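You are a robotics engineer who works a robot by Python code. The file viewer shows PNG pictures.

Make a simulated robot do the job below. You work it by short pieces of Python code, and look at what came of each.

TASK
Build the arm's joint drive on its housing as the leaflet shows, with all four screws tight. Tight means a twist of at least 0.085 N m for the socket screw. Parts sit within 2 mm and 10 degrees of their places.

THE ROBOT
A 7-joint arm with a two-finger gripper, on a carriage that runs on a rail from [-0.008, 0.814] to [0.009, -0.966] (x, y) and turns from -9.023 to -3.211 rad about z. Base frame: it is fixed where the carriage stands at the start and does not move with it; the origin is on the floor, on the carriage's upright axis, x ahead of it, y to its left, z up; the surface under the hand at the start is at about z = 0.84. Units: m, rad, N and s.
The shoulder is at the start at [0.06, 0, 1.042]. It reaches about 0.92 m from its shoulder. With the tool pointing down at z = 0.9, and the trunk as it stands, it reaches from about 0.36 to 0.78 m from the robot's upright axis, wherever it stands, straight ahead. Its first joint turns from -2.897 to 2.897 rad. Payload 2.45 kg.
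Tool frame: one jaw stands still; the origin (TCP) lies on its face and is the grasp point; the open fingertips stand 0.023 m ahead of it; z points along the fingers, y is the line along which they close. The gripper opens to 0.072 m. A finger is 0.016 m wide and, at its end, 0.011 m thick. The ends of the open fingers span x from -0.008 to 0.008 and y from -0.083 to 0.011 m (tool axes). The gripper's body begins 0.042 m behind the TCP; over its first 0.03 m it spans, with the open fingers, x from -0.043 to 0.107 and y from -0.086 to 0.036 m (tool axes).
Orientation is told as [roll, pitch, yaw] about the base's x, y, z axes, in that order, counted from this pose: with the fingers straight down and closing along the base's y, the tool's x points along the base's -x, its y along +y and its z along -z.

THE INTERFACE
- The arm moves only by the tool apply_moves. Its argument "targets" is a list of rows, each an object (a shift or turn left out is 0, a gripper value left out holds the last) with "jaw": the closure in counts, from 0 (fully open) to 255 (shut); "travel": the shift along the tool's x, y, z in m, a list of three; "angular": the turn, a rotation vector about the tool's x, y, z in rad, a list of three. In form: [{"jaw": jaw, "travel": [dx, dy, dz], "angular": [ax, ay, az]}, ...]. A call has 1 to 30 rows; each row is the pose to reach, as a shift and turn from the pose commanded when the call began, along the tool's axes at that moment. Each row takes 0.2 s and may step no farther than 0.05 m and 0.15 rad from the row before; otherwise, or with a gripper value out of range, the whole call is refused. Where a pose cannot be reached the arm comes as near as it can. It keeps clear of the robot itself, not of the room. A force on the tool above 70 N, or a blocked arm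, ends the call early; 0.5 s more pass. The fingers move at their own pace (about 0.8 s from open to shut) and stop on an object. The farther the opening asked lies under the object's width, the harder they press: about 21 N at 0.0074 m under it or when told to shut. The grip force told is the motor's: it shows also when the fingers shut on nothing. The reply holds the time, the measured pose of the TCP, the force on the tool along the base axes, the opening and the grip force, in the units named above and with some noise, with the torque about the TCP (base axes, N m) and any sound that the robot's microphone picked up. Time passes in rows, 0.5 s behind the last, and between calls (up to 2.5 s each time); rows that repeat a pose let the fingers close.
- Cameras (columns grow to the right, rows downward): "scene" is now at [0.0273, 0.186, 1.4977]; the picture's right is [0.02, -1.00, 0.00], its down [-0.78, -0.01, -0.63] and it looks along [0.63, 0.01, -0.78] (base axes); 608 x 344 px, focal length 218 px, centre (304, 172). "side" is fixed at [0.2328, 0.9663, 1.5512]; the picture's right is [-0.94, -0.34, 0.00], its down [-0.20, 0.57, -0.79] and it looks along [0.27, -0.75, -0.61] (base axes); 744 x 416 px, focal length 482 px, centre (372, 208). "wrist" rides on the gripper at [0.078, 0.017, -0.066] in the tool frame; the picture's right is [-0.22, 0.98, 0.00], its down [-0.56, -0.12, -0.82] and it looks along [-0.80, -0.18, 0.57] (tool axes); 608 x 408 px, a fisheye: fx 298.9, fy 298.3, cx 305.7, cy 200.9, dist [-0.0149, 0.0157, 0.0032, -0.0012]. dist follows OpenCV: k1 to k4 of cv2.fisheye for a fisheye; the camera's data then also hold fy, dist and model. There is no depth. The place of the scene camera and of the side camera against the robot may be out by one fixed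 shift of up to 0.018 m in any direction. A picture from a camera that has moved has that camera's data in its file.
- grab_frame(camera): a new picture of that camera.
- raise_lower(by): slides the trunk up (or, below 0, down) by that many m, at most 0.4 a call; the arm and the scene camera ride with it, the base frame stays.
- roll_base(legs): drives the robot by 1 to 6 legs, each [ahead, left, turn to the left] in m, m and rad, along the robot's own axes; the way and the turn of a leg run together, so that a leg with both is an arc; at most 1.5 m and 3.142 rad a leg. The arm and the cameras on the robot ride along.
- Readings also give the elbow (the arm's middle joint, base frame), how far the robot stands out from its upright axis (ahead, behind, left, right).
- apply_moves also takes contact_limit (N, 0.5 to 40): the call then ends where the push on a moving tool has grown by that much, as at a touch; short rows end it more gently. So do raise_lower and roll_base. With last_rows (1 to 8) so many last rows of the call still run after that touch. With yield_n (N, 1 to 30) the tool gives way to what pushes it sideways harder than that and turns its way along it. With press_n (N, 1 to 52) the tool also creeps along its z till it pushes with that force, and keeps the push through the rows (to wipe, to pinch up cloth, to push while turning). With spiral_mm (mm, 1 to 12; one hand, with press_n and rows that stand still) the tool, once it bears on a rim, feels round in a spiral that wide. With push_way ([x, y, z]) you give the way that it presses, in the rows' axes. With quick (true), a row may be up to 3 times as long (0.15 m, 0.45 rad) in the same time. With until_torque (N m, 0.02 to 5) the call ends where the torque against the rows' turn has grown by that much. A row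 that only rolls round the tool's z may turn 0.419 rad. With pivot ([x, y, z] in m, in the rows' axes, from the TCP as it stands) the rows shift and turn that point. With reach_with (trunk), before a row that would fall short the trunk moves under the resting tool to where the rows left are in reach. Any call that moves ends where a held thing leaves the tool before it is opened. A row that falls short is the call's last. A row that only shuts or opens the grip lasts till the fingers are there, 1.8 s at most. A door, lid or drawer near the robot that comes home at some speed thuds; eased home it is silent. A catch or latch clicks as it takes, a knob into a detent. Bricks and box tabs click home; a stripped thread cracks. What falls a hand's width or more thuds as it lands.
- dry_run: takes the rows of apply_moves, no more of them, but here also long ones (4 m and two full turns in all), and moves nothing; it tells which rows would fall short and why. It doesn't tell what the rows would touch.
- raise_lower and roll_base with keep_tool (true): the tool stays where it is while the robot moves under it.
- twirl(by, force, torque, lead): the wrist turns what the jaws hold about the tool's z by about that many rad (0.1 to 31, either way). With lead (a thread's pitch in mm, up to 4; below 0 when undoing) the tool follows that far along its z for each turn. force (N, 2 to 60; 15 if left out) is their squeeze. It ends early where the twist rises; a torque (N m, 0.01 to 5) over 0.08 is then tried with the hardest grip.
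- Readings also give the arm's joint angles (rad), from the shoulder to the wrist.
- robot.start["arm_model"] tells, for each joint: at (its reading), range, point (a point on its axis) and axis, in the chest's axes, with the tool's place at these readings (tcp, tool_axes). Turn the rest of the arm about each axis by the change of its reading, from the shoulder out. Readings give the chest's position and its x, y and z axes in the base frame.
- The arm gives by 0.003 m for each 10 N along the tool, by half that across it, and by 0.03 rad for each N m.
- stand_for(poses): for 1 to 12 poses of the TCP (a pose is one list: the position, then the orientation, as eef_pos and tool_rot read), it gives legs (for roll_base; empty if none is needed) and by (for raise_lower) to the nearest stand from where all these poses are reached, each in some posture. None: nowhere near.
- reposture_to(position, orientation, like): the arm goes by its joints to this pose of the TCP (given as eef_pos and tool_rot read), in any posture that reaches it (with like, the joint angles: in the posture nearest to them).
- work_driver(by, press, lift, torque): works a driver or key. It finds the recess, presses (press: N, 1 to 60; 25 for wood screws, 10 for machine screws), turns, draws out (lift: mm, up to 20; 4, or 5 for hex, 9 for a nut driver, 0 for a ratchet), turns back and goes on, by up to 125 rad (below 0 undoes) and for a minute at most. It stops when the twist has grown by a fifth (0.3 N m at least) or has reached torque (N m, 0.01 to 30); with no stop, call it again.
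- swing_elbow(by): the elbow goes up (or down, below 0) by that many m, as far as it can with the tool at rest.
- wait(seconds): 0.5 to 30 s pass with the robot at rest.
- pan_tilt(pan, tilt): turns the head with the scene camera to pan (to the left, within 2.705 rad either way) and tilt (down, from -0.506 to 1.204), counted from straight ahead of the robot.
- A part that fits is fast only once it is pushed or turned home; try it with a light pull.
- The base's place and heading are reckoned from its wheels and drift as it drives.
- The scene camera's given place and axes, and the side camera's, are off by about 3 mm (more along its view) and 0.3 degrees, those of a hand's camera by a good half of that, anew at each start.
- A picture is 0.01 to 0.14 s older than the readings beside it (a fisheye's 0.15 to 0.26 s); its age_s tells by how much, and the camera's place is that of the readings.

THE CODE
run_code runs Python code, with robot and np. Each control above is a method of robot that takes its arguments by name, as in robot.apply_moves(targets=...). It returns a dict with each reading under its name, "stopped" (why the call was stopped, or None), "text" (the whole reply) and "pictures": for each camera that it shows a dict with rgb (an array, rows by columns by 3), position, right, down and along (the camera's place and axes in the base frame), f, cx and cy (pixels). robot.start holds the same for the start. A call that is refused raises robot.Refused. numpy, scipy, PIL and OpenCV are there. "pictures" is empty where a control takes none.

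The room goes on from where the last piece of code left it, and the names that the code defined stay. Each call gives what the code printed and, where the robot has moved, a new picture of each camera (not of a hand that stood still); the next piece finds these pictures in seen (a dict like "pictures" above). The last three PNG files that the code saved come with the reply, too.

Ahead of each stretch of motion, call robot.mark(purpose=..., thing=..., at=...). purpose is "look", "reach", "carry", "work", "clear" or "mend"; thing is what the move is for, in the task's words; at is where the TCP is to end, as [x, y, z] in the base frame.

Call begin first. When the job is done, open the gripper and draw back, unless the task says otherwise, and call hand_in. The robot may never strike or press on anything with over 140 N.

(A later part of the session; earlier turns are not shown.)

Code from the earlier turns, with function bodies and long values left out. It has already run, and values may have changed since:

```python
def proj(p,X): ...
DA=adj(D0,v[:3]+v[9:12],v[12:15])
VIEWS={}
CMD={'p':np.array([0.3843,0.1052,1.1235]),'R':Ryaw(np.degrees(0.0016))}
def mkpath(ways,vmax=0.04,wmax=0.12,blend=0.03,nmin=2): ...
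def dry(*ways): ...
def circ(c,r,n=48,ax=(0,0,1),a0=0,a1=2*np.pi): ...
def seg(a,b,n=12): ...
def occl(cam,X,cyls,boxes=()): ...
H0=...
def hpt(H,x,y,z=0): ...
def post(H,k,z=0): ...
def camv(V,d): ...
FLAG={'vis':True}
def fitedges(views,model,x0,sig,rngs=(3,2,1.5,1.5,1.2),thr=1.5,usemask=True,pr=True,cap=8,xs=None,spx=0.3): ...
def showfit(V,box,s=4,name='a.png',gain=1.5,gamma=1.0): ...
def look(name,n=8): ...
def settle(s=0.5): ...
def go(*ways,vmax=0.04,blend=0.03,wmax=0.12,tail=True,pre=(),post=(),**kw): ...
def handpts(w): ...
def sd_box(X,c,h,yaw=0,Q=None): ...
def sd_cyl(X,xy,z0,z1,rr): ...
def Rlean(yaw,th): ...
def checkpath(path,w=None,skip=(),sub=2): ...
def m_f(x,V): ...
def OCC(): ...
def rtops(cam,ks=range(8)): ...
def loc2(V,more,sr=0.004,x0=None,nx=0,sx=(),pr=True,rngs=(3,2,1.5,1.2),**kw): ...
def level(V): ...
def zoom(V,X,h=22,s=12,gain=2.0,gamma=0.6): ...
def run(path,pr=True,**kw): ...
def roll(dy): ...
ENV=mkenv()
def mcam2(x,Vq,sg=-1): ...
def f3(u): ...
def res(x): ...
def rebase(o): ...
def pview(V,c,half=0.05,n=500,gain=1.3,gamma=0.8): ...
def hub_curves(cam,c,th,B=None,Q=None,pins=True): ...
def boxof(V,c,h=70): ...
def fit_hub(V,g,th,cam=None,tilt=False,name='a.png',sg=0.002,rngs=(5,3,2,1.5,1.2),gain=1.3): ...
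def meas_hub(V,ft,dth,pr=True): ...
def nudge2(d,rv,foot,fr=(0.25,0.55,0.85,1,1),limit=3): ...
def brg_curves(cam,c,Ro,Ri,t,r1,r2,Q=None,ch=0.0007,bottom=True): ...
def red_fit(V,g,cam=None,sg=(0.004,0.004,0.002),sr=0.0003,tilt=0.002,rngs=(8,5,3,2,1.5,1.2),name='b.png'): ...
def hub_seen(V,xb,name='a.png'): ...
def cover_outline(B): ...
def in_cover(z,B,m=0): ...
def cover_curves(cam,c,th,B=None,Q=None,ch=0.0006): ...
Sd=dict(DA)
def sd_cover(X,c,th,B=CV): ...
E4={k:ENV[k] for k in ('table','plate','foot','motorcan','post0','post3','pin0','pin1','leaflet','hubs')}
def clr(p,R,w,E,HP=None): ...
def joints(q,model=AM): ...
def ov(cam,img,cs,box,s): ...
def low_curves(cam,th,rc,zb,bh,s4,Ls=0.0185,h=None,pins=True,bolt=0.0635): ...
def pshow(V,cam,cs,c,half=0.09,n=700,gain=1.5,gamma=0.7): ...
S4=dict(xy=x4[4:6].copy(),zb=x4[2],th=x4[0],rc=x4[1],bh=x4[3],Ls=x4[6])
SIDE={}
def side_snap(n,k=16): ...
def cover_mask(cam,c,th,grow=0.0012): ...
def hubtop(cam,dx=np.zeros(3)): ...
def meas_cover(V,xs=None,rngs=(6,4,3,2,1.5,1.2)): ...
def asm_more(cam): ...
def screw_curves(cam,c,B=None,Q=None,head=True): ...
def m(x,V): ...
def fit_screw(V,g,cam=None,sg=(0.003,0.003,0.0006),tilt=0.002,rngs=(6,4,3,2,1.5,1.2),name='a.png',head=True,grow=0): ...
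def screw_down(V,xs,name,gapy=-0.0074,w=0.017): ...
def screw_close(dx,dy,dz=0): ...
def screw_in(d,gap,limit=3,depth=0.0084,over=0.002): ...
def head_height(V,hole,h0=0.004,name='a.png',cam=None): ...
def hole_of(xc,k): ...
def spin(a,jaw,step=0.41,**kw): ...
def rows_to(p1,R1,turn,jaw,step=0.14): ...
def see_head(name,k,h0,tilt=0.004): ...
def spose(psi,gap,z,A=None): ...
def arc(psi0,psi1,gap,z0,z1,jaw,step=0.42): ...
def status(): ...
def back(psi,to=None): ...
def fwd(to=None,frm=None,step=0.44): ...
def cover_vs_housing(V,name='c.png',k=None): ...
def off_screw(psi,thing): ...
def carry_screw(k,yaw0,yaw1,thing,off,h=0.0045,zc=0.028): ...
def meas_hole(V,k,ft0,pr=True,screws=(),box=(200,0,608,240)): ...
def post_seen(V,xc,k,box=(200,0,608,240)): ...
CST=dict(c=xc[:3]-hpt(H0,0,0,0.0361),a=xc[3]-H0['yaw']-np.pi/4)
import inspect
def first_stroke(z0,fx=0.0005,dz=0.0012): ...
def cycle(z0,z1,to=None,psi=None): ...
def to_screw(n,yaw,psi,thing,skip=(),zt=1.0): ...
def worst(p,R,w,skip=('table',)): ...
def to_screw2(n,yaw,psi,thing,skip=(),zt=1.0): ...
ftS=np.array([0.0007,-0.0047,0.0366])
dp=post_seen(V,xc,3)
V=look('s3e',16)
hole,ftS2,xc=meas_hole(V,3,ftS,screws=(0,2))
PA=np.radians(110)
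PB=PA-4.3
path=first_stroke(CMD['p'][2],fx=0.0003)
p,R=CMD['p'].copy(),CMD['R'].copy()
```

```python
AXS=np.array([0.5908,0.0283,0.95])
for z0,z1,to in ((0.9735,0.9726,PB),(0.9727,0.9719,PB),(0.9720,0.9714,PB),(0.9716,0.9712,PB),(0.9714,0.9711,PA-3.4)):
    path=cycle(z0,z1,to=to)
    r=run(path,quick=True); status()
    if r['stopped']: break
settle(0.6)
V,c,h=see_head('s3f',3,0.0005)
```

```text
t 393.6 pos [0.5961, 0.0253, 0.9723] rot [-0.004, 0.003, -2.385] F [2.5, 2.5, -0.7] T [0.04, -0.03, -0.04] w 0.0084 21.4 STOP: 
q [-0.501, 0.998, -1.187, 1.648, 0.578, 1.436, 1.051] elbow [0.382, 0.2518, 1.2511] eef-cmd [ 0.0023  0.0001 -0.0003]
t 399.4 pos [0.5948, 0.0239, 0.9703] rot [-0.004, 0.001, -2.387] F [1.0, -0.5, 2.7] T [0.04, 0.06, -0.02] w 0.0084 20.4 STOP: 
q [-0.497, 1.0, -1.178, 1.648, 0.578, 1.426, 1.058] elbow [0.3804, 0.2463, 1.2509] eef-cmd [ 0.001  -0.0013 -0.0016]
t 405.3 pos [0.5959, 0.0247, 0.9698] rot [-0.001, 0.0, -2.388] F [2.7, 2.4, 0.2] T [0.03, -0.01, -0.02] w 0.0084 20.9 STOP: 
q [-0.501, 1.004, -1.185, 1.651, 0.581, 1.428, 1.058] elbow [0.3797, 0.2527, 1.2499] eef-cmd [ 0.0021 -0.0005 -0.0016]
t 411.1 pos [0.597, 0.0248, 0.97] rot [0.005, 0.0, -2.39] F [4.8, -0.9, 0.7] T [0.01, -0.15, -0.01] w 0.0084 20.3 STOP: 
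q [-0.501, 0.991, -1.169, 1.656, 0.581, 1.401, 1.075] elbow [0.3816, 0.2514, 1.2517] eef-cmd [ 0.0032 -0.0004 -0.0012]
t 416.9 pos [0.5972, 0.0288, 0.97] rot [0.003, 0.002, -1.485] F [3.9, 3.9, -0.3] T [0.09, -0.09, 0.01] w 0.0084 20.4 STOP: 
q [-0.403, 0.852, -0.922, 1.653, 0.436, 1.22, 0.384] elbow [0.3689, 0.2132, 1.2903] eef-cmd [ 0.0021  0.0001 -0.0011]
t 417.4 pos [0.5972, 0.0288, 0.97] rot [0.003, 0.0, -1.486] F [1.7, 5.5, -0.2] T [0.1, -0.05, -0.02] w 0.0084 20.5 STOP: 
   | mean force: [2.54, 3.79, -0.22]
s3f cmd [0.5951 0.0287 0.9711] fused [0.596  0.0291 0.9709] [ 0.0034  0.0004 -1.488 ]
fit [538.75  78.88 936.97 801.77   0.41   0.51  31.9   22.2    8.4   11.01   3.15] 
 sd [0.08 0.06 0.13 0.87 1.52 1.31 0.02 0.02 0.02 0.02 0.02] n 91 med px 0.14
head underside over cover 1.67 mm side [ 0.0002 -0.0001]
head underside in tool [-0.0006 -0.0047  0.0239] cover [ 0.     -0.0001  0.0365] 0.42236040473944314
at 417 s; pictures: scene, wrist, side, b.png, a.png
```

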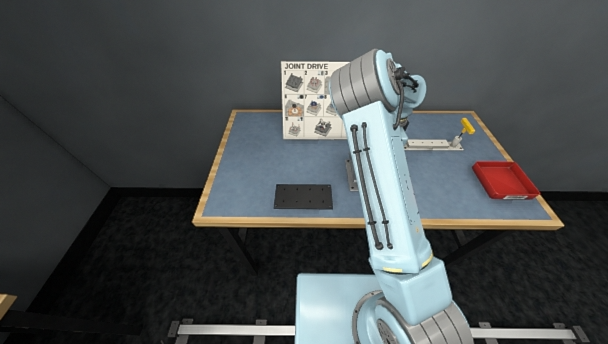

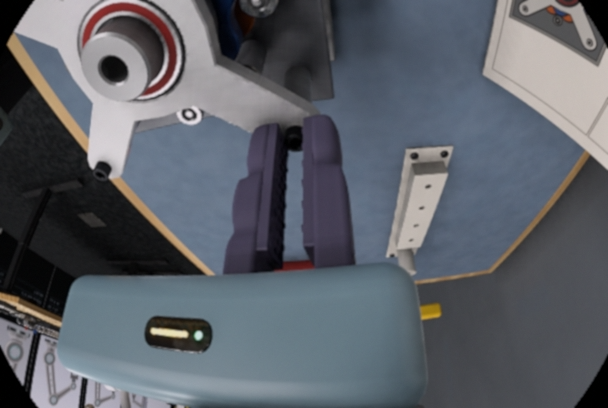

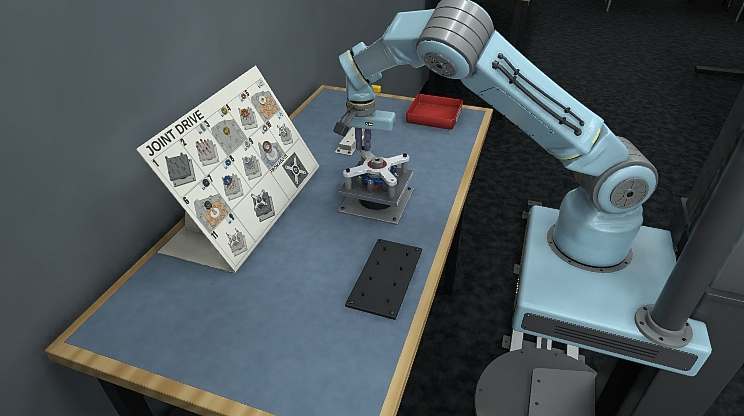

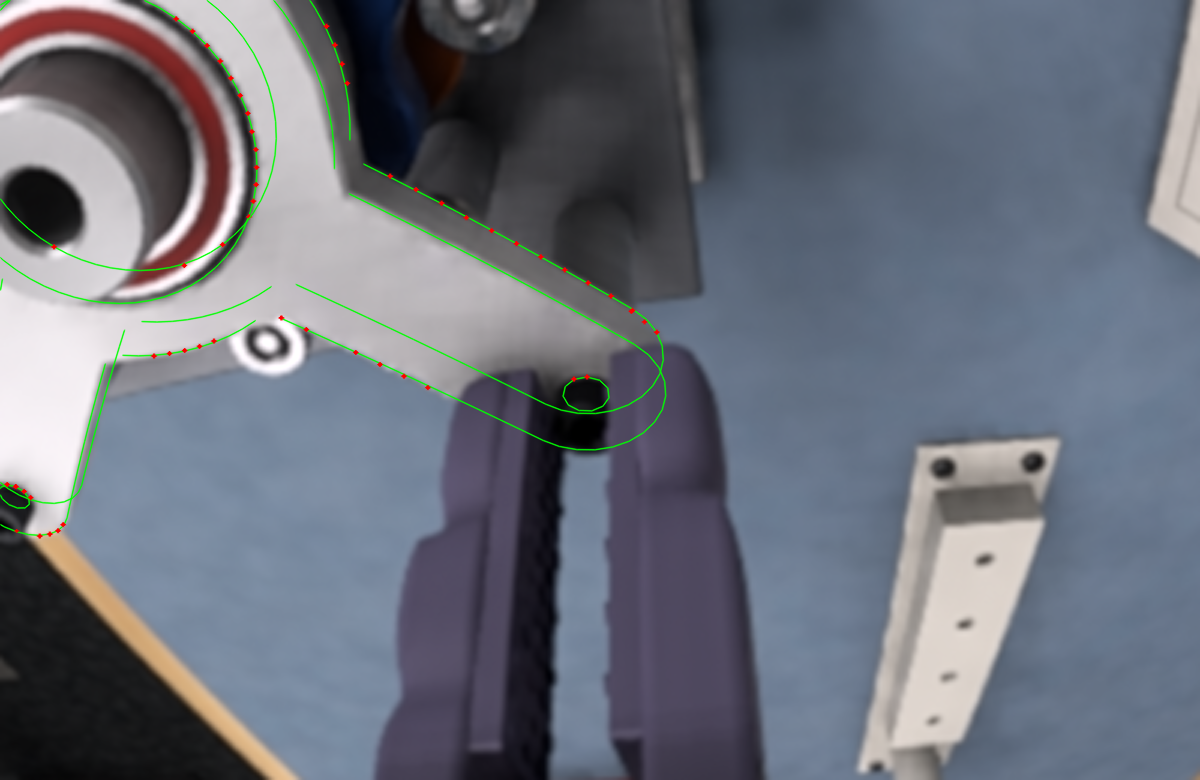

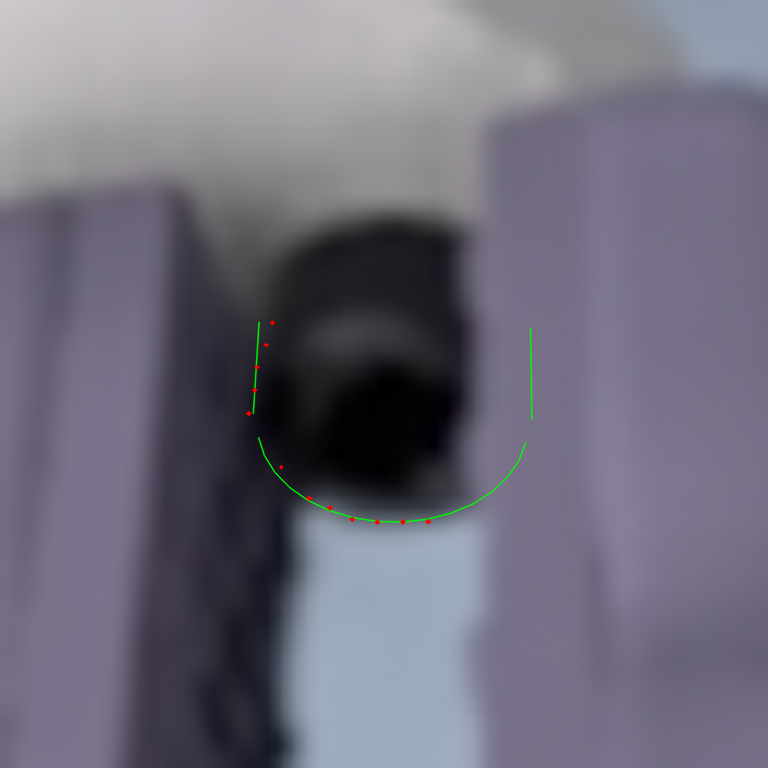

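```python
AX3=AXS.copy()
print(S4); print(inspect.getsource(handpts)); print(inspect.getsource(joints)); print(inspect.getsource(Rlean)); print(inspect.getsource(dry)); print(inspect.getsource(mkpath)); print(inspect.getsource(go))
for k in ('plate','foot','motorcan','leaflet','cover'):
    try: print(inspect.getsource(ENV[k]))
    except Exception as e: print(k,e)
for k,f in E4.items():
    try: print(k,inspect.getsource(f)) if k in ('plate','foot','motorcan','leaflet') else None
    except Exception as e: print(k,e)
print(list(VIEWS.keys())); print(list(SIDE.keys()))
print(robot.start['arm_model'])
```

```text
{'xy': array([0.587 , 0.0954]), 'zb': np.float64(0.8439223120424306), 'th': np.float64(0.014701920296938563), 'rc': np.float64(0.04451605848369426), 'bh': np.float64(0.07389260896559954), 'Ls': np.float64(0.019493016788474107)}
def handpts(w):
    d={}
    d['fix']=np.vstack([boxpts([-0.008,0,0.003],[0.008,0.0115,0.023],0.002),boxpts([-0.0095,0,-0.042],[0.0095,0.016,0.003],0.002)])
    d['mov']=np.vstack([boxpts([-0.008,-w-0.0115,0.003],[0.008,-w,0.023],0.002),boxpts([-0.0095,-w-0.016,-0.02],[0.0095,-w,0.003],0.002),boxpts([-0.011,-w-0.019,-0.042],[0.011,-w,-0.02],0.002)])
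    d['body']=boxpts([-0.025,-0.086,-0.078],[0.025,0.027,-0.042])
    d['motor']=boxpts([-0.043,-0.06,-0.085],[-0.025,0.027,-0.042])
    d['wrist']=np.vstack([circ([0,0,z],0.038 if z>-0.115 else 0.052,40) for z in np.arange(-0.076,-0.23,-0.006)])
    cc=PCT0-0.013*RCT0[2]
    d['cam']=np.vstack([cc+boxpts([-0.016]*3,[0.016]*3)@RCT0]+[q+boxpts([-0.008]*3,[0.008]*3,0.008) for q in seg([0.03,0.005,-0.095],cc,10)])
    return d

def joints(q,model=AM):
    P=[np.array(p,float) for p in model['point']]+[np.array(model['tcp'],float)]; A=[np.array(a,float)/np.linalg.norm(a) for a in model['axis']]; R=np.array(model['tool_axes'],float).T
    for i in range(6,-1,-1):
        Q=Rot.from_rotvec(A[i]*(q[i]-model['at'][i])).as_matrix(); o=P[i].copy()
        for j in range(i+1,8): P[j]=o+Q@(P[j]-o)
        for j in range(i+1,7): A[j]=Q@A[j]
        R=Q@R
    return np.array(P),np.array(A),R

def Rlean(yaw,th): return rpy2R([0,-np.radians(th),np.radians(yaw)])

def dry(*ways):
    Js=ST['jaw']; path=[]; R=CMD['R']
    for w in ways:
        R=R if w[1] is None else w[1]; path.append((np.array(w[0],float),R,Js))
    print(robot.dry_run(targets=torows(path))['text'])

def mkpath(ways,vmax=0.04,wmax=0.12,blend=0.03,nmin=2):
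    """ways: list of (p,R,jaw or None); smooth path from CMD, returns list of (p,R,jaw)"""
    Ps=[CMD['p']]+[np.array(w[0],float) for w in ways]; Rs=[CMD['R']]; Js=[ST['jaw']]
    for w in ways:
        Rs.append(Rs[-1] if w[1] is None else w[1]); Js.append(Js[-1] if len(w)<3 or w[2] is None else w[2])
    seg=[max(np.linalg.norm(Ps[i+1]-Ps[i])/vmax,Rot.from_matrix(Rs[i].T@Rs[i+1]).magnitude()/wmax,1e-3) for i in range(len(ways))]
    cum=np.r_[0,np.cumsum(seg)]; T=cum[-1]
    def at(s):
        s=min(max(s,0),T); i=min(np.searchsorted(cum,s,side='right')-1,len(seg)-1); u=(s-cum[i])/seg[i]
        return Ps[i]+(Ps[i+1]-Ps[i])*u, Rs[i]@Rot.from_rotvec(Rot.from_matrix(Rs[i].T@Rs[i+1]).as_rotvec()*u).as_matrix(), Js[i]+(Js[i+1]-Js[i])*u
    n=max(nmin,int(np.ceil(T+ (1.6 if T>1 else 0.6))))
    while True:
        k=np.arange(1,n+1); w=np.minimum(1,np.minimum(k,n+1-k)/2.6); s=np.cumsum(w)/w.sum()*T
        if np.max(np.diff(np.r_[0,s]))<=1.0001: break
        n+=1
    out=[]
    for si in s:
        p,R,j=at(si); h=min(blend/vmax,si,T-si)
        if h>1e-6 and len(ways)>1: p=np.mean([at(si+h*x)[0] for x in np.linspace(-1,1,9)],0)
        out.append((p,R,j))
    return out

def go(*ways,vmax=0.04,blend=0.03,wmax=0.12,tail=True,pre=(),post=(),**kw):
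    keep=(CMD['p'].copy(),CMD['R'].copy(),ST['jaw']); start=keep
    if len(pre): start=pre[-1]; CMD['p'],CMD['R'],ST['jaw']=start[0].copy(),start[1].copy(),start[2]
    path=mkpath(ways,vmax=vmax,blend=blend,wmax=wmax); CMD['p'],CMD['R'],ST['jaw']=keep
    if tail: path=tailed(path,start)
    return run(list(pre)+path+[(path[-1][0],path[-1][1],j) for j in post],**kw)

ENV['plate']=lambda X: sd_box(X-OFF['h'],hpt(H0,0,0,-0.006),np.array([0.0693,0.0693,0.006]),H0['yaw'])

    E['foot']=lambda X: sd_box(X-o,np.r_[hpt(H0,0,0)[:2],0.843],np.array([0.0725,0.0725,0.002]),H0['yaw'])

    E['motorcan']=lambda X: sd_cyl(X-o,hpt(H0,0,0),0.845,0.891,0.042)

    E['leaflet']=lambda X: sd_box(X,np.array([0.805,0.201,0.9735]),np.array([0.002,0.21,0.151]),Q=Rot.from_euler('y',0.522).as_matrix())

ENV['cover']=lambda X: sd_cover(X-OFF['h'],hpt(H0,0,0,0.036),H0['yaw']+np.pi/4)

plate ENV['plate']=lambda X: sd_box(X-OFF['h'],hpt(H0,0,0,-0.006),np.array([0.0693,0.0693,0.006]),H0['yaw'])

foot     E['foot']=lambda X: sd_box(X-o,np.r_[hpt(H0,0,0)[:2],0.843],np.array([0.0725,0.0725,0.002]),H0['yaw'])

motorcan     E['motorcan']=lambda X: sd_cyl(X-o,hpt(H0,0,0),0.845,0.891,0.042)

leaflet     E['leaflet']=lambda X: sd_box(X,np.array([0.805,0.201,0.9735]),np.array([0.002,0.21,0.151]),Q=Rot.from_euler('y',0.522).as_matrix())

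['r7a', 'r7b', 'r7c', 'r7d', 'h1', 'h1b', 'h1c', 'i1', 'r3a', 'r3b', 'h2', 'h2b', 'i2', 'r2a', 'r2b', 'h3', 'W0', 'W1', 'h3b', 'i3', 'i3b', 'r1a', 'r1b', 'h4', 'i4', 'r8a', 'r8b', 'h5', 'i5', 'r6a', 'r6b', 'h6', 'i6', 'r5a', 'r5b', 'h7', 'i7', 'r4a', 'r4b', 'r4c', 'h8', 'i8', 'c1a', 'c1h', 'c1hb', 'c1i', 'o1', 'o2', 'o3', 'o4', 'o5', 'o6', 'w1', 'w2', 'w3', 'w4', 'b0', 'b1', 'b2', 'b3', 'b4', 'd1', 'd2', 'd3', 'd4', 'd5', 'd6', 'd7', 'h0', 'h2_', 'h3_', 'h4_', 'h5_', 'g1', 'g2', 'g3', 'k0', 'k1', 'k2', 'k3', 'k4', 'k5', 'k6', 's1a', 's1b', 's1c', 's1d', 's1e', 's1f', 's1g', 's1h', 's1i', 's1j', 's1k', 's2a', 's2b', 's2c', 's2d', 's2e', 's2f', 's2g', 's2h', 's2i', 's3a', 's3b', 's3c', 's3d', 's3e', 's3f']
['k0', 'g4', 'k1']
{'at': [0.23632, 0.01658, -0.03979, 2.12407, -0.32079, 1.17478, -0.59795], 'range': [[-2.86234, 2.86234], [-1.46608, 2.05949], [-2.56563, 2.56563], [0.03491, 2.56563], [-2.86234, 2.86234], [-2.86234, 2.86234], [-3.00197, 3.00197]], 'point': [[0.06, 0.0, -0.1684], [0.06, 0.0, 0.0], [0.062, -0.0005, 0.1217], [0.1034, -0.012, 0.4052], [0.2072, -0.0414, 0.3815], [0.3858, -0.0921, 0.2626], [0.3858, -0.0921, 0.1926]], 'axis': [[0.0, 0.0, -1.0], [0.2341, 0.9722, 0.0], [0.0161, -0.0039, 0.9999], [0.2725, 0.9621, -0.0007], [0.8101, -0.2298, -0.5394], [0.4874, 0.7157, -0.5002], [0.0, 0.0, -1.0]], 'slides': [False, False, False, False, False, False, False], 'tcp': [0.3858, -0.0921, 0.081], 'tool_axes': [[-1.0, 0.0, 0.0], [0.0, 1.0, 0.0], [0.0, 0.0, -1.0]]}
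at 417 s; pictures: none, as the robot has not moved
```

```python
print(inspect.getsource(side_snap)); print(type(SIDE['k0']), SIDE['k0'].keys() if isinstance(SIDE['k0'],dict) else len(SIDE['k0']))
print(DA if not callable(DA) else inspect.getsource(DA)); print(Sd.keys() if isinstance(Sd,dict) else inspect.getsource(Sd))
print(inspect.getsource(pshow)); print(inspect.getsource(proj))
side_snap('s3f')
from PIL import Image
ims=[]
for k in ('k0','g4','k1','s3f'):
    s=SIDE[k]; rgb=s['rgb'] if isinstance(s,dict) else s[0]
    print(k, rgb.shape, rgb.dtype)
```

```text
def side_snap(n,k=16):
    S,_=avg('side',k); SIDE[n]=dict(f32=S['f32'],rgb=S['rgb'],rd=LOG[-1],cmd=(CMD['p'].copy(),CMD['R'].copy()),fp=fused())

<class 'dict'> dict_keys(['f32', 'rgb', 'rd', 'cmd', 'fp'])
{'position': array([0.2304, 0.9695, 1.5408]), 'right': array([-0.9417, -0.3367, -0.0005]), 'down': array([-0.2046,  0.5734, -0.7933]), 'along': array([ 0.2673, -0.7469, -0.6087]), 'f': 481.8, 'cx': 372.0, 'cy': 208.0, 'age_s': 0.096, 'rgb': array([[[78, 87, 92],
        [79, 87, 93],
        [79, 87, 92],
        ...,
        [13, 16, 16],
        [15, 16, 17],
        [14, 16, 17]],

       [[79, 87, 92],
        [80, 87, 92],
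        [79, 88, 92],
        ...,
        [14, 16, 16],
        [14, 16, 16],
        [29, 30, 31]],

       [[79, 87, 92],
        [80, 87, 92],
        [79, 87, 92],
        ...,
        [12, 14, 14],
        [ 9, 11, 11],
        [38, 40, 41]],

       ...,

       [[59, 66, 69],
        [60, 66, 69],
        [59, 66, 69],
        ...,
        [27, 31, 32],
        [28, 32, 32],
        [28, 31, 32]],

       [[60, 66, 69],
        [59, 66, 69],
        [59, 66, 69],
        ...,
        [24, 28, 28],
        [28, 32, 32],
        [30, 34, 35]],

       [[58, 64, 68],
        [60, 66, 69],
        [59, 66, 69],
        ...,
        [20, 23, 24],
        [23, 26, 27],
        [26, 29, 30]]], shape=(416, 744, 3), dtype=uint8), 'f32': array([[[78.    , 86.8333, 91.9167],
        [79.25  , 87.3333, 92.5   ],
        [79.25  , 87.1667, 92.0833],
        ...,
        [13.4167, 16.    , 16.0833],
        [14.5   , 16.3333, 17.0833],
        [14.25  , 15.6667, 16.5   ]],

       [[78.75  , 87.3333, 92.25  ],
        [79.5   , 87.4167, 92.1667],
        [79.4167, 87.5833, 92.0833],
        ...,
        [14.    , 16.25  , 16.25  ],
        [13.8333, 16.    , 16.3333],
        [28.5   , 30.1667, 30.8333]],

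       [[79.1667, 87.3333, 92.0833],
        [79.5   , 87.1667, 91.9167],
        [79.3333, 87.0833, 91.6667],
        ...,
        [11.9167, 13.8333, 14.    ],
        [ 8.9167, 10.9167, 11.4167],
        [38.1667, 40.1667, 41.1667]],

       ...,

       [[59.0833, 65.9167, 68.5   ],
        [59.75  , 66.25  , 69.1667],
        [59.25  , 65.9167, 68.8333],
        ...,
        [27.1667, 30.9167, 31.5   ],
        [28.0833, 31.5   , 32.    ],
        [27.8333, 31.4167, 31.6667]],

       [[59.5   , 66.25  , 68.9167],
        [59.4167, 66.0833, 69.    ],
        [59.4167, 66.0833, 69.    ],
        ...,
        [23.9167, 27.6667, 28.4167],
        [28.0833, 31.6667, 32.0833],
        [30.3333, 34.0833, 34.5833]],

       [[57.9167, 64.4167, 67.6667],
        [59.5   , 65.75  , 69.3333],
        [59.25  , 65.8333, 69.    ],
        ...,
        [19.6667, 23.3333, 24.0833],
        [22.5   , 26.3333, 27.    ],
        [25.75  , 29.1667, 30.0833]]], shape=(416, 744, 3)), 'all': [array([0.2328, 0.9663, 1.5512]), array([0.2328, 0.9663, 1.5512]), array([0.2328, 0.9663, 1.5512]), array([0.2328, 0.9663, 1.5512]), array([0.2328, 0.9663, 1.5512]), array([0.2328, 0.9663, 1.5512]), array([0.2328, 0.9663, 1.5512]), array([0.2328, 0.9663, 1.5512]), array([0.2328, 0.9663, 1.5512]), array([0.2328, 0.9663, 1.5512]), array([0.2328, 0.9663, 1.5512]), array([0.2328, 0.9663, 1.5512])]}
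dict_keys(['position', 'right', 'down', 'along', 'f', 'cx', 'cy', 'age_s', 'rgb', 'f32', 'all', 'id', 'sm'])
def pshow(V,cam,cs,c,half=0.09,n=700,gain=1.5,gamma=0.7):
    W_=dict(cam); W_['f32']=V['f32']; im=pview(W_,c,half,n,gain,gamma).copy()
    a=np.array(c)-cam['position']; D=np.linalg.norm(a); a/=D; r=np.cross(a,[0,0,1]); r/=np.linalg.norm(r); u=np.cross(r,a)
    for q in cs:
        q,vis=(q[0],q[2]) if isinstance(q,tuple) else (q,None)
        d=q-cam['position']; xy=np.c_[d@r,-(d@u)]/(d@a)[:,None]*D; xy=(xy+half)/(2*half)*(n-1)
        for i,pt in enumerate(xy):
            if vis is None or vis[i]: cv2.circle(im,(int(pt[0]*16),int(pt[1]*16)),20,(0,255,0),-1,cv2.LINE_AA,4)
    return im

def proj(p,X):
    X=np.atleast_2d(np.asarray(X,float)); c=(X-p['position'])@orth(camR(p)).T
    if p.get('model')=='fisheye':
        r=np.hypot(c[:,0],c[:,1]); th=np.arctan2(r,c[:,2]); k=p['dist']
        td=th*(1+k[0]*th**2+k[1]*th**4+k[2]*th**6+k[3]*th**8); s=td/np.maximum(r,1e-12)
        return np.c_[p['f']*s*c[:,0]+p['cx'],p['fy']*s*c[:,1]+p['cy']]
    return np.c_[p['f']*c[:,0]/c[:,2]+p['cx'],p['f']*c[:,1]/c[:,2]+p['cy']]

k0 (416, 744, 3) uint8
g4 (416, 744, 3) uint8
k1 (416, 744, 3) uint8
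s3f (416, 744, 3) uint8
at 417 s; pictures: none, as the robot has not moved
```

```python
def arm_in_base(rd,p=None):
    P,A,R=joints(rd['joint angles']); ch=np.array(rd['chest position']); CA=np.array(rd['chest axes']).T
    P=ch+P@CA.T; A=A@CA.T; R=CA@R
    if p is not None: P=P+(p-P[7])
    return P,A,R
def wrist_view(k,half=0.16,extra=()):
    s=SIDE[k]; P,A,R=arm_in_base(s['rd'],s['fp'])
    cs=[seg(P[5]-A[5]*0.06,P[5]+A[5]*0.06,13),seg(P[5]-A[4]*0.2,P[5],21),seg(P[5],P[7],19)]
    a=P[5]-Sd['position']; a/=np.linalg.norm(a); r=np.cross(a,[0,0,1]); r/=np.linalg.norm(r); u=np.cross(r,a)
    t=np.linspace(0,2*np.pi,60); cs.append(P[5]+0.053*(np.cos(t)[:,None]*r+np.sin(t)[:,None]*u))
    return pshow(s,Sd,cs+list(extra),P[5]-[0,0,0.03],half=half,n=700,gain=1.0,gamma=0.9)
ims=[wrist_view(k) for k in ('k0','g4','k1','s3f')]
Image.fromarray(np.vstack([np.hstack(ims[:2]),np.hstack(ims[2:])])).save('a.png')
print(Sd['position'],DA['position'])
for k in ('k0','g4','k1','s3f'): print(k,SIDE[k]['rd']['joint angles'],arm_in_base(SIDE[k]['rd'])[1][4:7].round(2).tolist())
```

```text
Traceback (most recent call last):
  File "code187", line 12, in <module>
    ims=[wrist_view(k) for k in ('k0','g4','k1','s3f')]
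         ~~~~~~~~~~^^^
  File "code187", line 7, in wrist_view
    s=SIDE[k]; P,A,R=arm_in_base(s['rd'],s['fp'])
                                         ~^^^^^^
KeyError: 'fp'
at 417 s; pictures: none, as the robot has not moved
```

```python
def wrist_view(k,half=0.16,extra=()):
    s=SIDE[k]; P,A,R=arm_in_base(s['rd'],s.get('fp',s['cmd'][0] if 'cmd' in s else np.array(s['rd']['eef_pos'])))
    cs=[seg(P[5]-A[5]*0.06,P[5]+A[5]*0.06,13),seg(P[5]-A[4]*0.2,P[5],21),seg(P[5],P[7],19)]
    a=P[5]-Sd['position']; a/=np.linalg.norm(a); r=np.cross(a,[0,0,1]); r/=np.linalg.norm(r); u=np.cross(r,a)
    t=np.linspace(0,2*np.pi,60); cs.append(P[5]+0.053*(np.cos(t)[:,None]*r+np.sin(t)[:,None]*u))
    return pshow(s,Sd,cs+list(extra),P[5]-[0,0,0.03],half=half,n=700,gain=1.0,gamma=0.9)
ims=[wrist_view(k) for k in ('k0','g4','k1','s3f')]
Image.fromarray(np.vstack([np.hstack(ims[:2]),np.hstack(ims[2:])])).save('a.png')
print(Sd['position'],DA['position'])
for k in ('k0','g4','k1','s3f'): print(k,SIDE[k]['rd']['joint angles'],arm_in_base(SIDE[k]['rd'])[1][4:7].round(2).tolist())
```

```text
[0.2304 0.9695 1.5408] [0.2304 0.9695 1.5408]
k0 [-0.798, 1.044, -0.211, 0.915, -0.211, 1.422, 0.702] [[0.76, 0.54, -0.36], [-0.19, 0.85, -0.5], [-0.0, -0.0, -1.0]]
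g4 [-0.365, 0.597, -0.002, 1.808, -0.229, 0.867, -0.251] [[0.63, 0.24, -0.74], [-0.12, 0.86, -0.5], [-0.01, -0.0, -1.0]]
k1 [-0.792, 1.168, -0.194, 0.915, -0.148, 1.267, 0.763] [[0.72, 0.51, -0.48], [-0.23, 0.83, -0.5], [-0.0, -0.0, -1.0]]
s3f [-0.405, 0.852, -0.922, 1.653, 0.438, 1.218, 0.386] [[0.62, -0.6, -0.51], [0.77, 0.39, -0.5], [0.0, 0.0, -1.0]]
at 417 s; pictures: a.png
```

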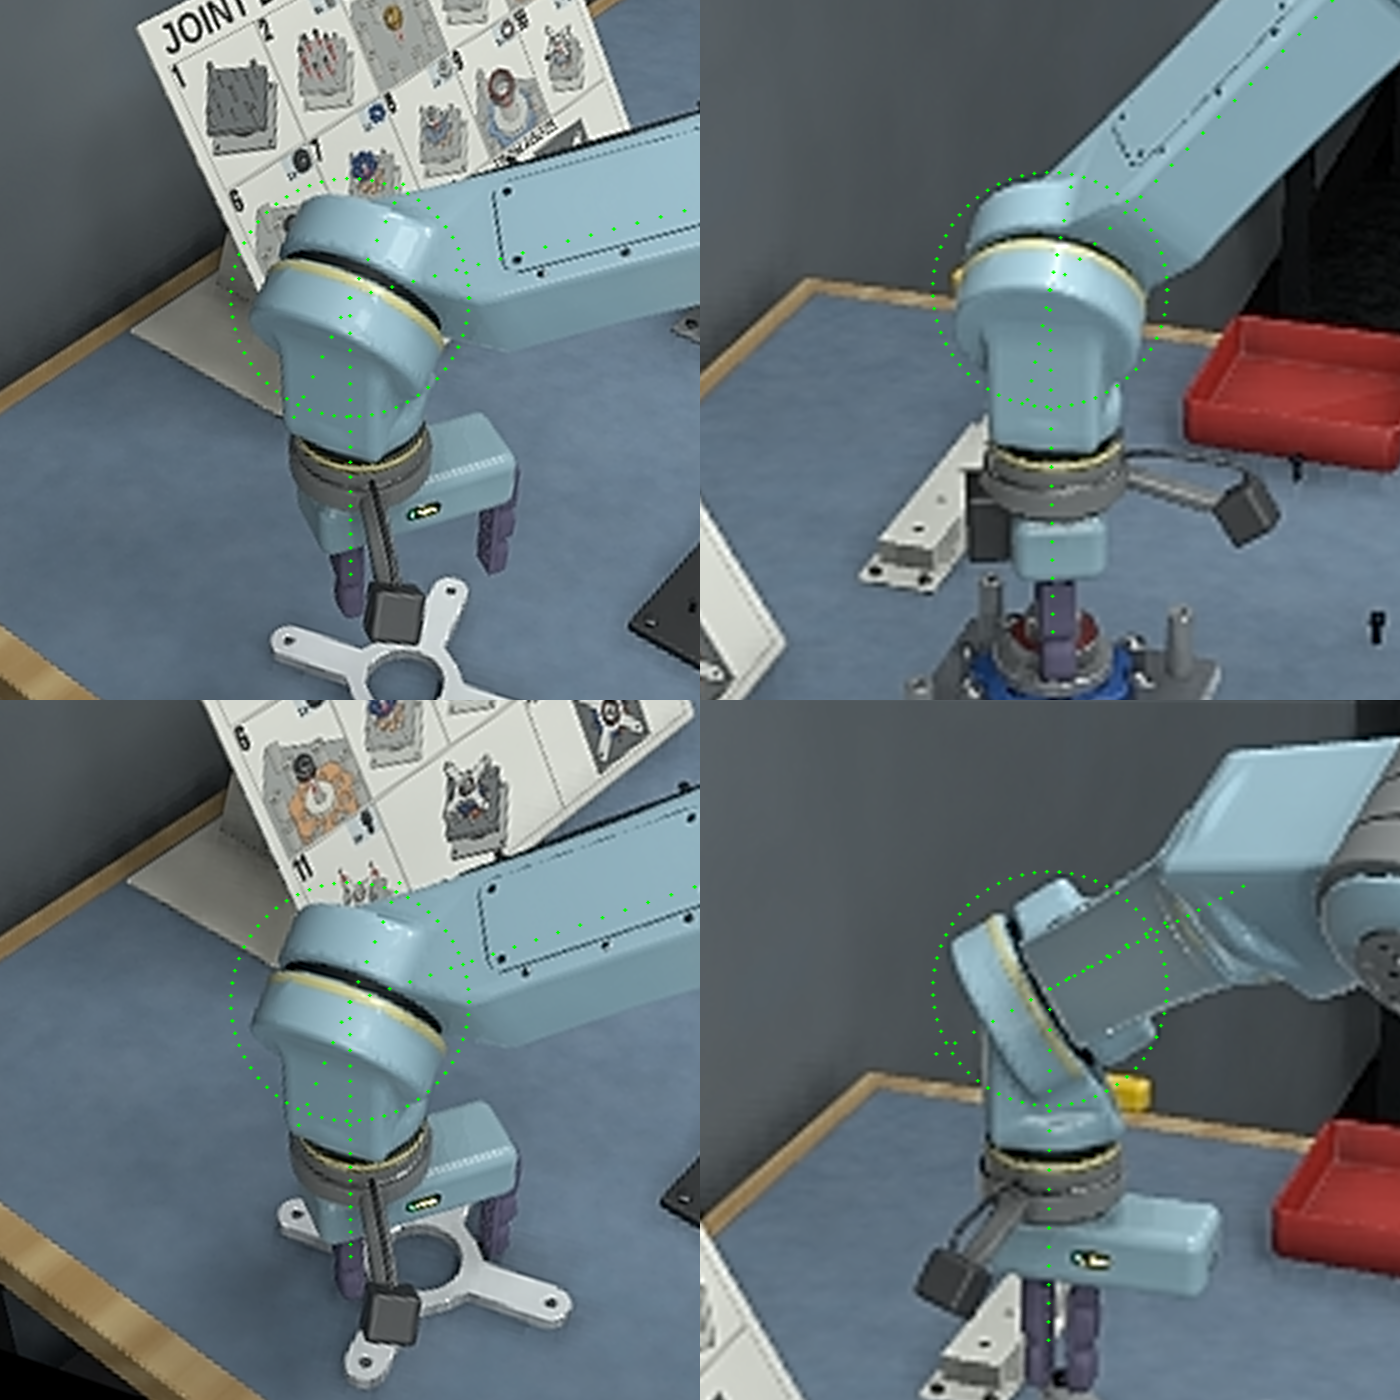

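```python
s4=np.r_[S4['xy'],S4['zb']]
cs=[circ(s4,0.00275,12),circ(s4+[0,0,0.0138],0.0045,16)]
ims=[pshow(SIDE[k],Sd,c_,s4+[0,0,0.01],half=0.05,n=600,gain=2.0,gamma=0.7) for k,c_ in (('k0',[]),('s3f',[]),('s3f',cs))]
Image.fromarray(np.hstack(ims)).save('a.png')
# updated housing model
ENV['plate']=lambda X: sd_box(X,hpt(H0,0,0,-0.00735),np.array([0.0693,0.0693,0.00735]),H0['yaw'])
ENV['foot']=lambda X: sd_box(X,np.r_[hpt(H0,0,0)[:2],0.842],np.array([0.0739,0.0739,0.002]),H0['yaw'])
ENV['motorcan']=lambda X: sd_cyl(X,hpt(H0,0,0),0.843,0.891,0.0445)
ENV['h3']=(lambda c: (lambda P: np.maximum(np.linalg.norm(P[:,:2]-c,axis=1)-0.0045,np.abs(P[:,2]-0.949)-0.004)))(post(H0,3)[:2].copy())
for j,nm in ((2,'h1'),(0,'h2')):
    ENV[nm]=(lambda c: (lambda P: np.maximum(np.linalg.norm(P[:,:2]-c,axis=1)-0.0045,np.abs(P[:,2]-0.949)-0.004)))(post(H0,j)[:2].copy())
HC=s4+[0,0,0.0166]
def pinch_pose(az,th,beyond=0.003,below=0.002,gy=0.007,out=0):
    R=Rlean(az,-th); u=np.array([np.cos(np.radians(az)),np.sin(np.radians(az)),0])
    C=HC-u*(beyond-out)-[0,0,below]+R[:,1]*gy
    return C-R@np.array([0.008,0,0.023]),R
def margins(p,R,w,names=('plate','foot','motorcan','cover','h2','h3','post0','leaflet','table')):
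    hp=handpts(w); out={}
    for en in names:
        m=[(float(ENV[en](p+P_@R.T).min()),hn) for hn,P_ in hp.items() if not (hn=='wrist')]; m=min(m); out[en]=(round(m[0]*1000,1),m[1])
    P5=p+R@np.array([0,0,-0.1816]); out['P5leaf']=round(1000*float(ENV['leaflet'](P5[None])[0])); return out
for az in (4,8,12):
    for th in (48,50,52):
        p,R=pinch_pose(az,th); print(az,th,margins(p,R,0.0145))
print(pinch_pose(8,50))
```

```text
4 48 {'plate': (1.9, 'fix'), 'foot': (2.6, 'fix'), 'motorcan': (1.8, 'mov'), 'cover': (17.6, 'cam'), 'h2': (9.5, 'cam'), 'h3': (30.5, 'body'), 'post0': (21.7, 'fix'), 'leaflet': (47.2, 'motor'), 'table': (5.6, 'fix'), 'P5leaf': 62}
4 50 {'plate': (3.2, 'fix'), 'foot': (2.3, 'fix'), 'motorcan': (1.8, 'mov'), 'cover': (17.3, 'cam'), 'h2': (9.2, 'cam'), 'h3': (32.4, 'body'), 'post0': (22.9, 'fix'), 'leaflet': (44.3, 'motor'), 'table': (5.3, 'fix'), 'P5leaf': 55}
4 52 {'plate': (4.5, 'fix'), 'foot': (1.9, 'fix'), 'motorcan': (1.8, 'mov'), 'cover': (16.9, 'cam'), 'h2': (8.8, 'cam'), 'h3': (34.3, 'body'), 'post0': (24.1, 'fix'), 'leaflet': (41.4, 'motor'), 'table': (4.9, 'fix'), 'P5leaf': 49}
8 48 {'plate': (1.0, 'fix'), 'foot': (2.6, 'fix'), 'motorcan': (2.6, 'mov'), 'cover': (17.6, 'cam'), 'h2': (9.5, 'cam'), 'h3': (35.2, 'body'), 'post0': (19.3, 'body'), 'leaflet': (44.7, 'motor'), 'table': (5.6, 'fix'), 'P5leaf': 63}
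8 50 {'plate': (2.1, 'fix'), 'foot': (2.3, 'fix'), 'motorcan': (2.6, 'mov'), 'cover': (17.3, 'cam'), 'h2': (9.2, 'cam'), 'h3': (37.1, 'body'), 'post0': (21.2, 'body'), 'leaflet': (41.8, 'motor'), 'table': (5.3, 'fix'), 'P5leaf': 57}
8 52 {'plate': (3.4, 'fix'), 'foot': (1.9, 'fix'), 'motorcan': (2.6, 'mov'), 'cover': (16.9, 'cam'), 'h2': (8.8, 'cam'), 'h3': (39.0, 'body'), 'post0': (22.5, 'fix'), 'leaflet': (38.9, 'motor'), 'table': (4.9, 'fix'), 'P5leaf': 50}
12 48 {'plate': (-0.3, 'fix'), 'foot': (2.6, 'fix'), 'motorcan': (3.2, 'mov'), 'cover': (17.6, 'cam'), 'h2': (9.5, 'cam'), 'h3': (39.9, 'body'), 'post0': (16.8, 'body'), 'leaflet': (42.8, 'motor'), 'table': (5.6, 'fix'), 'P5leaf': 65}
12 50 {'plate': (0.8, 'fix'), 'foot': (2.3, 'fix'), 'motorcan': (3.2, 'mov'), 'cover': (17.3, 'cam'), 'h2': (9.2, 'cam'), 'h3': (41.8, 'body'), 'post0': (18.8, 'body'), 'leaflet': (39.8, 'motor'), 'table': (5.3, 'fix'), 'P5leaf': 59}
12 52 {'plate': (2.2, 'fix'), 'foot': (1.9, 'fix'), 'motorcan': (3.2, 'mov'), 'cover': (16.9, 'cam'), 'h2': (8.8, 'cam'), 'h3': (43.7, 'body'), 'post0': (20.7, 'body'), 'leaflet': (36.9, 'motor'), 'table': (4.9, 'fix'), 'P5leaf': 52}
(array([0.6056, 0.1051, 0.8672]), array([[-0.6365, -0.1392, -0.7586],
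       [-0.0895,  0.9903, -0.1066],
       [ 0.766 ,  0.    , -0.6428]]))
at 417 s; pictures: a.png
```

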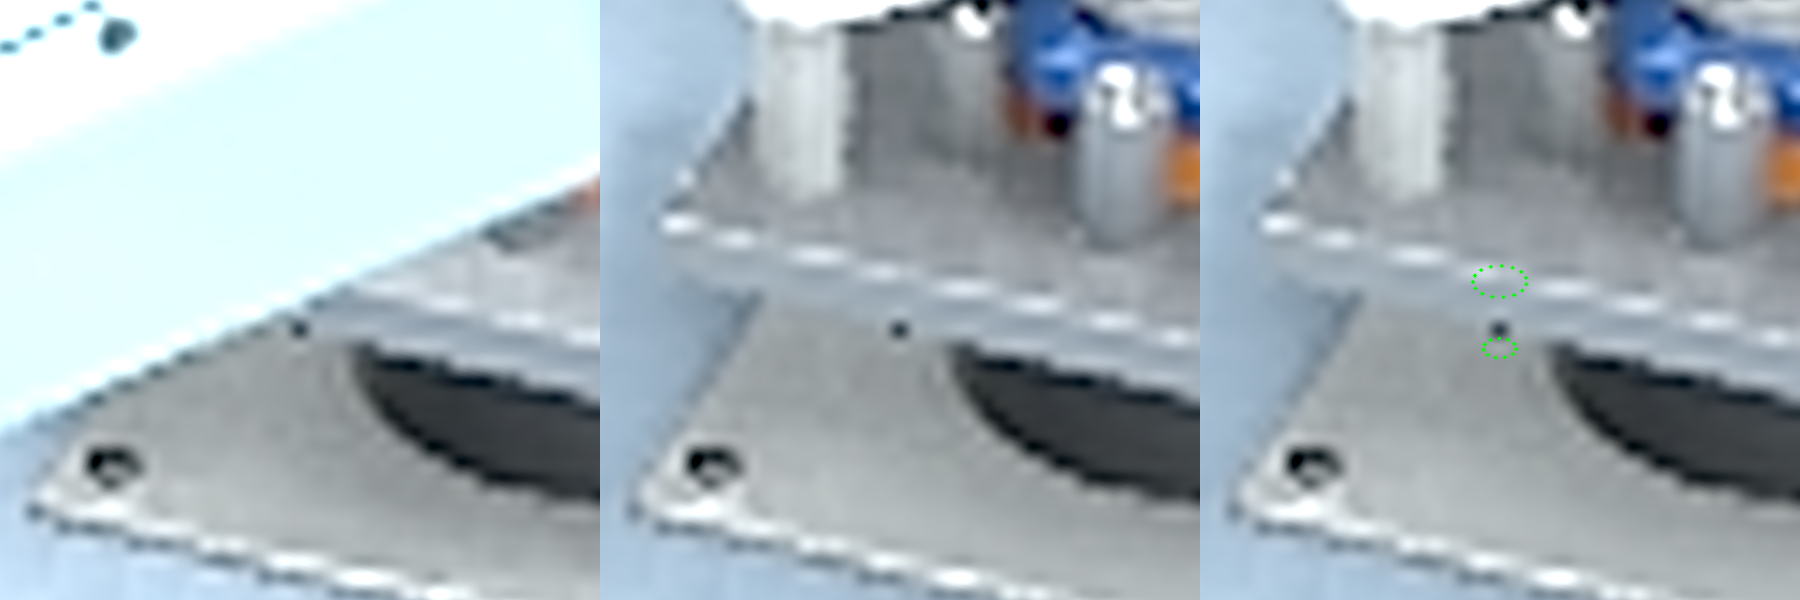

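```python
def hz(a,b,z): return np.r_[hpt(H0,a,b)[:2],z]
def house_curves():
    h=0.0693; b=S4['bh']; zt=0.9005; zu=zt-S4['th']; zf=S4['zb']
    out=[]
    for z in (zt,zu): out+= [seg(hz(h,-h,z),hz(h,h,z),40),seg(hz(h,h,z),hz(-h,h,z),40)]
    out+=[seg(hz(b,-b,zf),hz(b,b,zf),40),seg(hz(b,b,zf),hz(-b,b,zf),40),circ(hz(0,0,zf),S4['rc'],90)]
    return out
cs=[circ(s4,0.00275,12),circ(s4+[0,0,0.0138],0.0045,16)]
im=pshow(SIDE['s3f'],Sd,cs+house_curves(),s4+[0,0,0.01],half=0.07,n=900,gain=1.6,gamma=0.7); Image.fromarray(im).save('a.png')
def visible(c,P):
    t=np.linspace(0,1,300)[:,None]; X=P+(c-P)*t
    return (ENV['plate'](X)>0).all() and (ENV['motorcan'](X)>0).all()
for k,V in VIEWS.items():
    c=V['position']; v=[visible(c,s4+[0,0,z]) for z in (0.001,0.008,0.016)]
    uv=proj(V,s4+[0,0,0.008])[0]
    if any(v) and 0<uv[0]<608 and 0<uv[1]<408: print(k,c.round(3),v,uv.round(),[x for x in V.keys() if x not in ('position','right','down','along','f','cx','cy','rgb','f32','fy','dist','model','age_s')])
```

```text
r3b [0.499 0.26  0.945] [np.True_, np.True_, np.False_] [ 85. 192.] ['all', 'cmd', 'rd', 'raw', 'fp']
r2a [0.473 0.367 0.981] [np.True_, np.True_, np.True_] [ 54. 193.] ['all', 'cmd', 'rd', 'raw', 'fp', 'sm', 'gm']
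r2b [0.476 0.368 0.942] [np.True_, np.True_, np.True_] [ 34. 226.] ['all', 'cmd', 'rd', 'raw', 'fp']
r8a [0.353 0.336 0.987] [np.True_, np.True_, np.False_] [146. 245.] ['all', 'cmd', 'rd', 'raw', 'fp', 'sm', 'gm']
r8b [0.352 0.336 0.949] [np.True_, np.True_, np.True_] [139. 275.] ['all', 'cmd', 'rd', 'raw', 'fp']
r4a [0.431 0.3   0.9  ] [np.True_, np.True_, np.True_] [304. 159.] ['all', 'cmd', 'rd', 'raw', 'fp', 'sm', 'gm']
r4b [0.431 0.3   0.9  ] [np.True_, np.True_, np.True_] [304. 159.] ['all', 'cmd', 'rd', 'raw', 'fp', 'sm', 'gm']
r4c [0.432 0.302 0.881] [np.True_, np.True_, np.True_] [304. 181.] ['all', 'cmd', 'rd', 'raw', 'fp', 'gm']
k0 [0.514 0.614 1.016] [np.True_, np.True_, np.True_] [100. 255.] ['all', 'cmd', 'rd', 'raw', 'fp']
k1 [0.518 0.62  0.931] [np.True_, np.True_, np.True_] [ 87. 303.] ['all', 'cmd', 'rd', 'raw', 'fp']
k2 [0.516 0.618 0.932] [np.True_, np.True_, np.True_] [ 88. 303.] ['all', 'cmd', 'rd', 'raw', 'fp']
at 417 s; pictures: a.png
```

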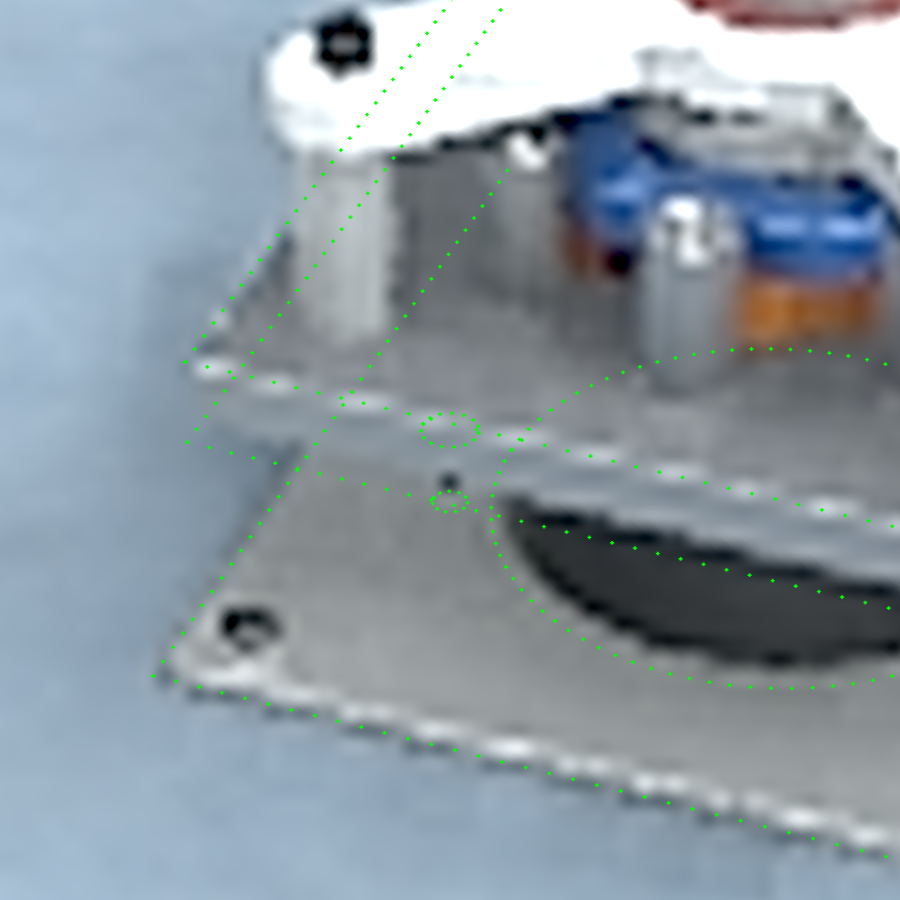

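```python
names=['r4a','r4c','r2b','r8b','r2a','r3b','r8a']
Ws=[]
for n in names:
    W_=dict(VIEWS[n]); W_['idx']=len(Ws); W_.pop('sm',None); W_.pop('gm',None); Ws.append(W_)
def low2(cam,th,rc,zb,bh,s4):
    cs=low_curves(cam,th,rc,zb,bh,s4,0.0194)
    # swap the screw curves for the measured screw shape
    out=cs[:-12-6]+cs[-12:]
    plate=[(hpt(H0,0,0,-th/2),[0.0693,0.0693,th/2+0.0008],H0['yaw'])]
    for q,md,v_ in screw_curves(cam,np.r_[s4,zb]):
        out.append((q,md,(occl(cam,q,[],plate)&(True if v_ is None else v_)) if FLAG['vis'] else None))
    return out
def m(x,W_):
    i=W_['idx']; cam=camv(W_,x[6+6*i:12+6*i]); return cam,low2(cam,x[0],x[1],x[2],x[3],x[4:6])
x0=np.r_[S4['th'],S4['rc'],S4['zb'],S4['bh'],S4['xy'],np.zeros(6*len(Ws))]
sg=np.r_[0.001,0.001,0.001,0.001,0.002,0.002,np.tile([0.0012,0.0012,0.0012,0.004,0.004,0.005],len(Ws))]
xb=fitedges(Ws,m,x0,sg,rngs=(4,3,2,1.5,1.2,1.0),thr=1.2,cap=6,pr=False)
print((xb[:6]*1000).round(2),(FLAG['sd'][:6]*1000).round(2)); print((xb[6:].reshape(-1,6)*1000).round(1))
ims=[]
for W_ in Ws[:4]:
    cam=camv(W_,xb[6+6*W_['idx']:12+6*W_['idx']]); uv=proj(cam,np.r_[xb[4:6],0.865]+[-0.01,0,0])[0].round().astype(int); x0_=max(uv[0]-50,0)
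    showfit(W_,(x0_,uv[1]-50,x0_+100,uv[1]+50),s=8,name='t.png',gain=1.4,gamma=0.7); ims.append(np.array(Image.open('t.png')))
Image.fromarray(np.vstack([np.hstack(ims[:2]),np.hstack(ims[2:])])).save('a.png')
```

```text
[ 15.53  43.89 842.95  73.68 587.59  94.31] [0.05 0.05 0.06 0.07 0.09 0.14]
[[ -3.5   1.6  -2.7  -0.5 -17.3   1.1]
 [ -0.6  -0.9  -3.5  -1.8  -3.1   0.5]
 [ -0.6  -1.4  -1.5   6.8   1.3  -7.3]
 [ -1.6  -2.2  -2.6   0.5   2.8   4. ]
 [ -0.7  -1.3  -1.8   2.9   4.4  -5.7]
 [ -1.5  -0.3  -1.4  -1.    5.9  -7.2]
 [ -0.7  -1.4  -1.5   0.1   4.    0.6]]
at 417 s; pictures: t.png, a.png
```

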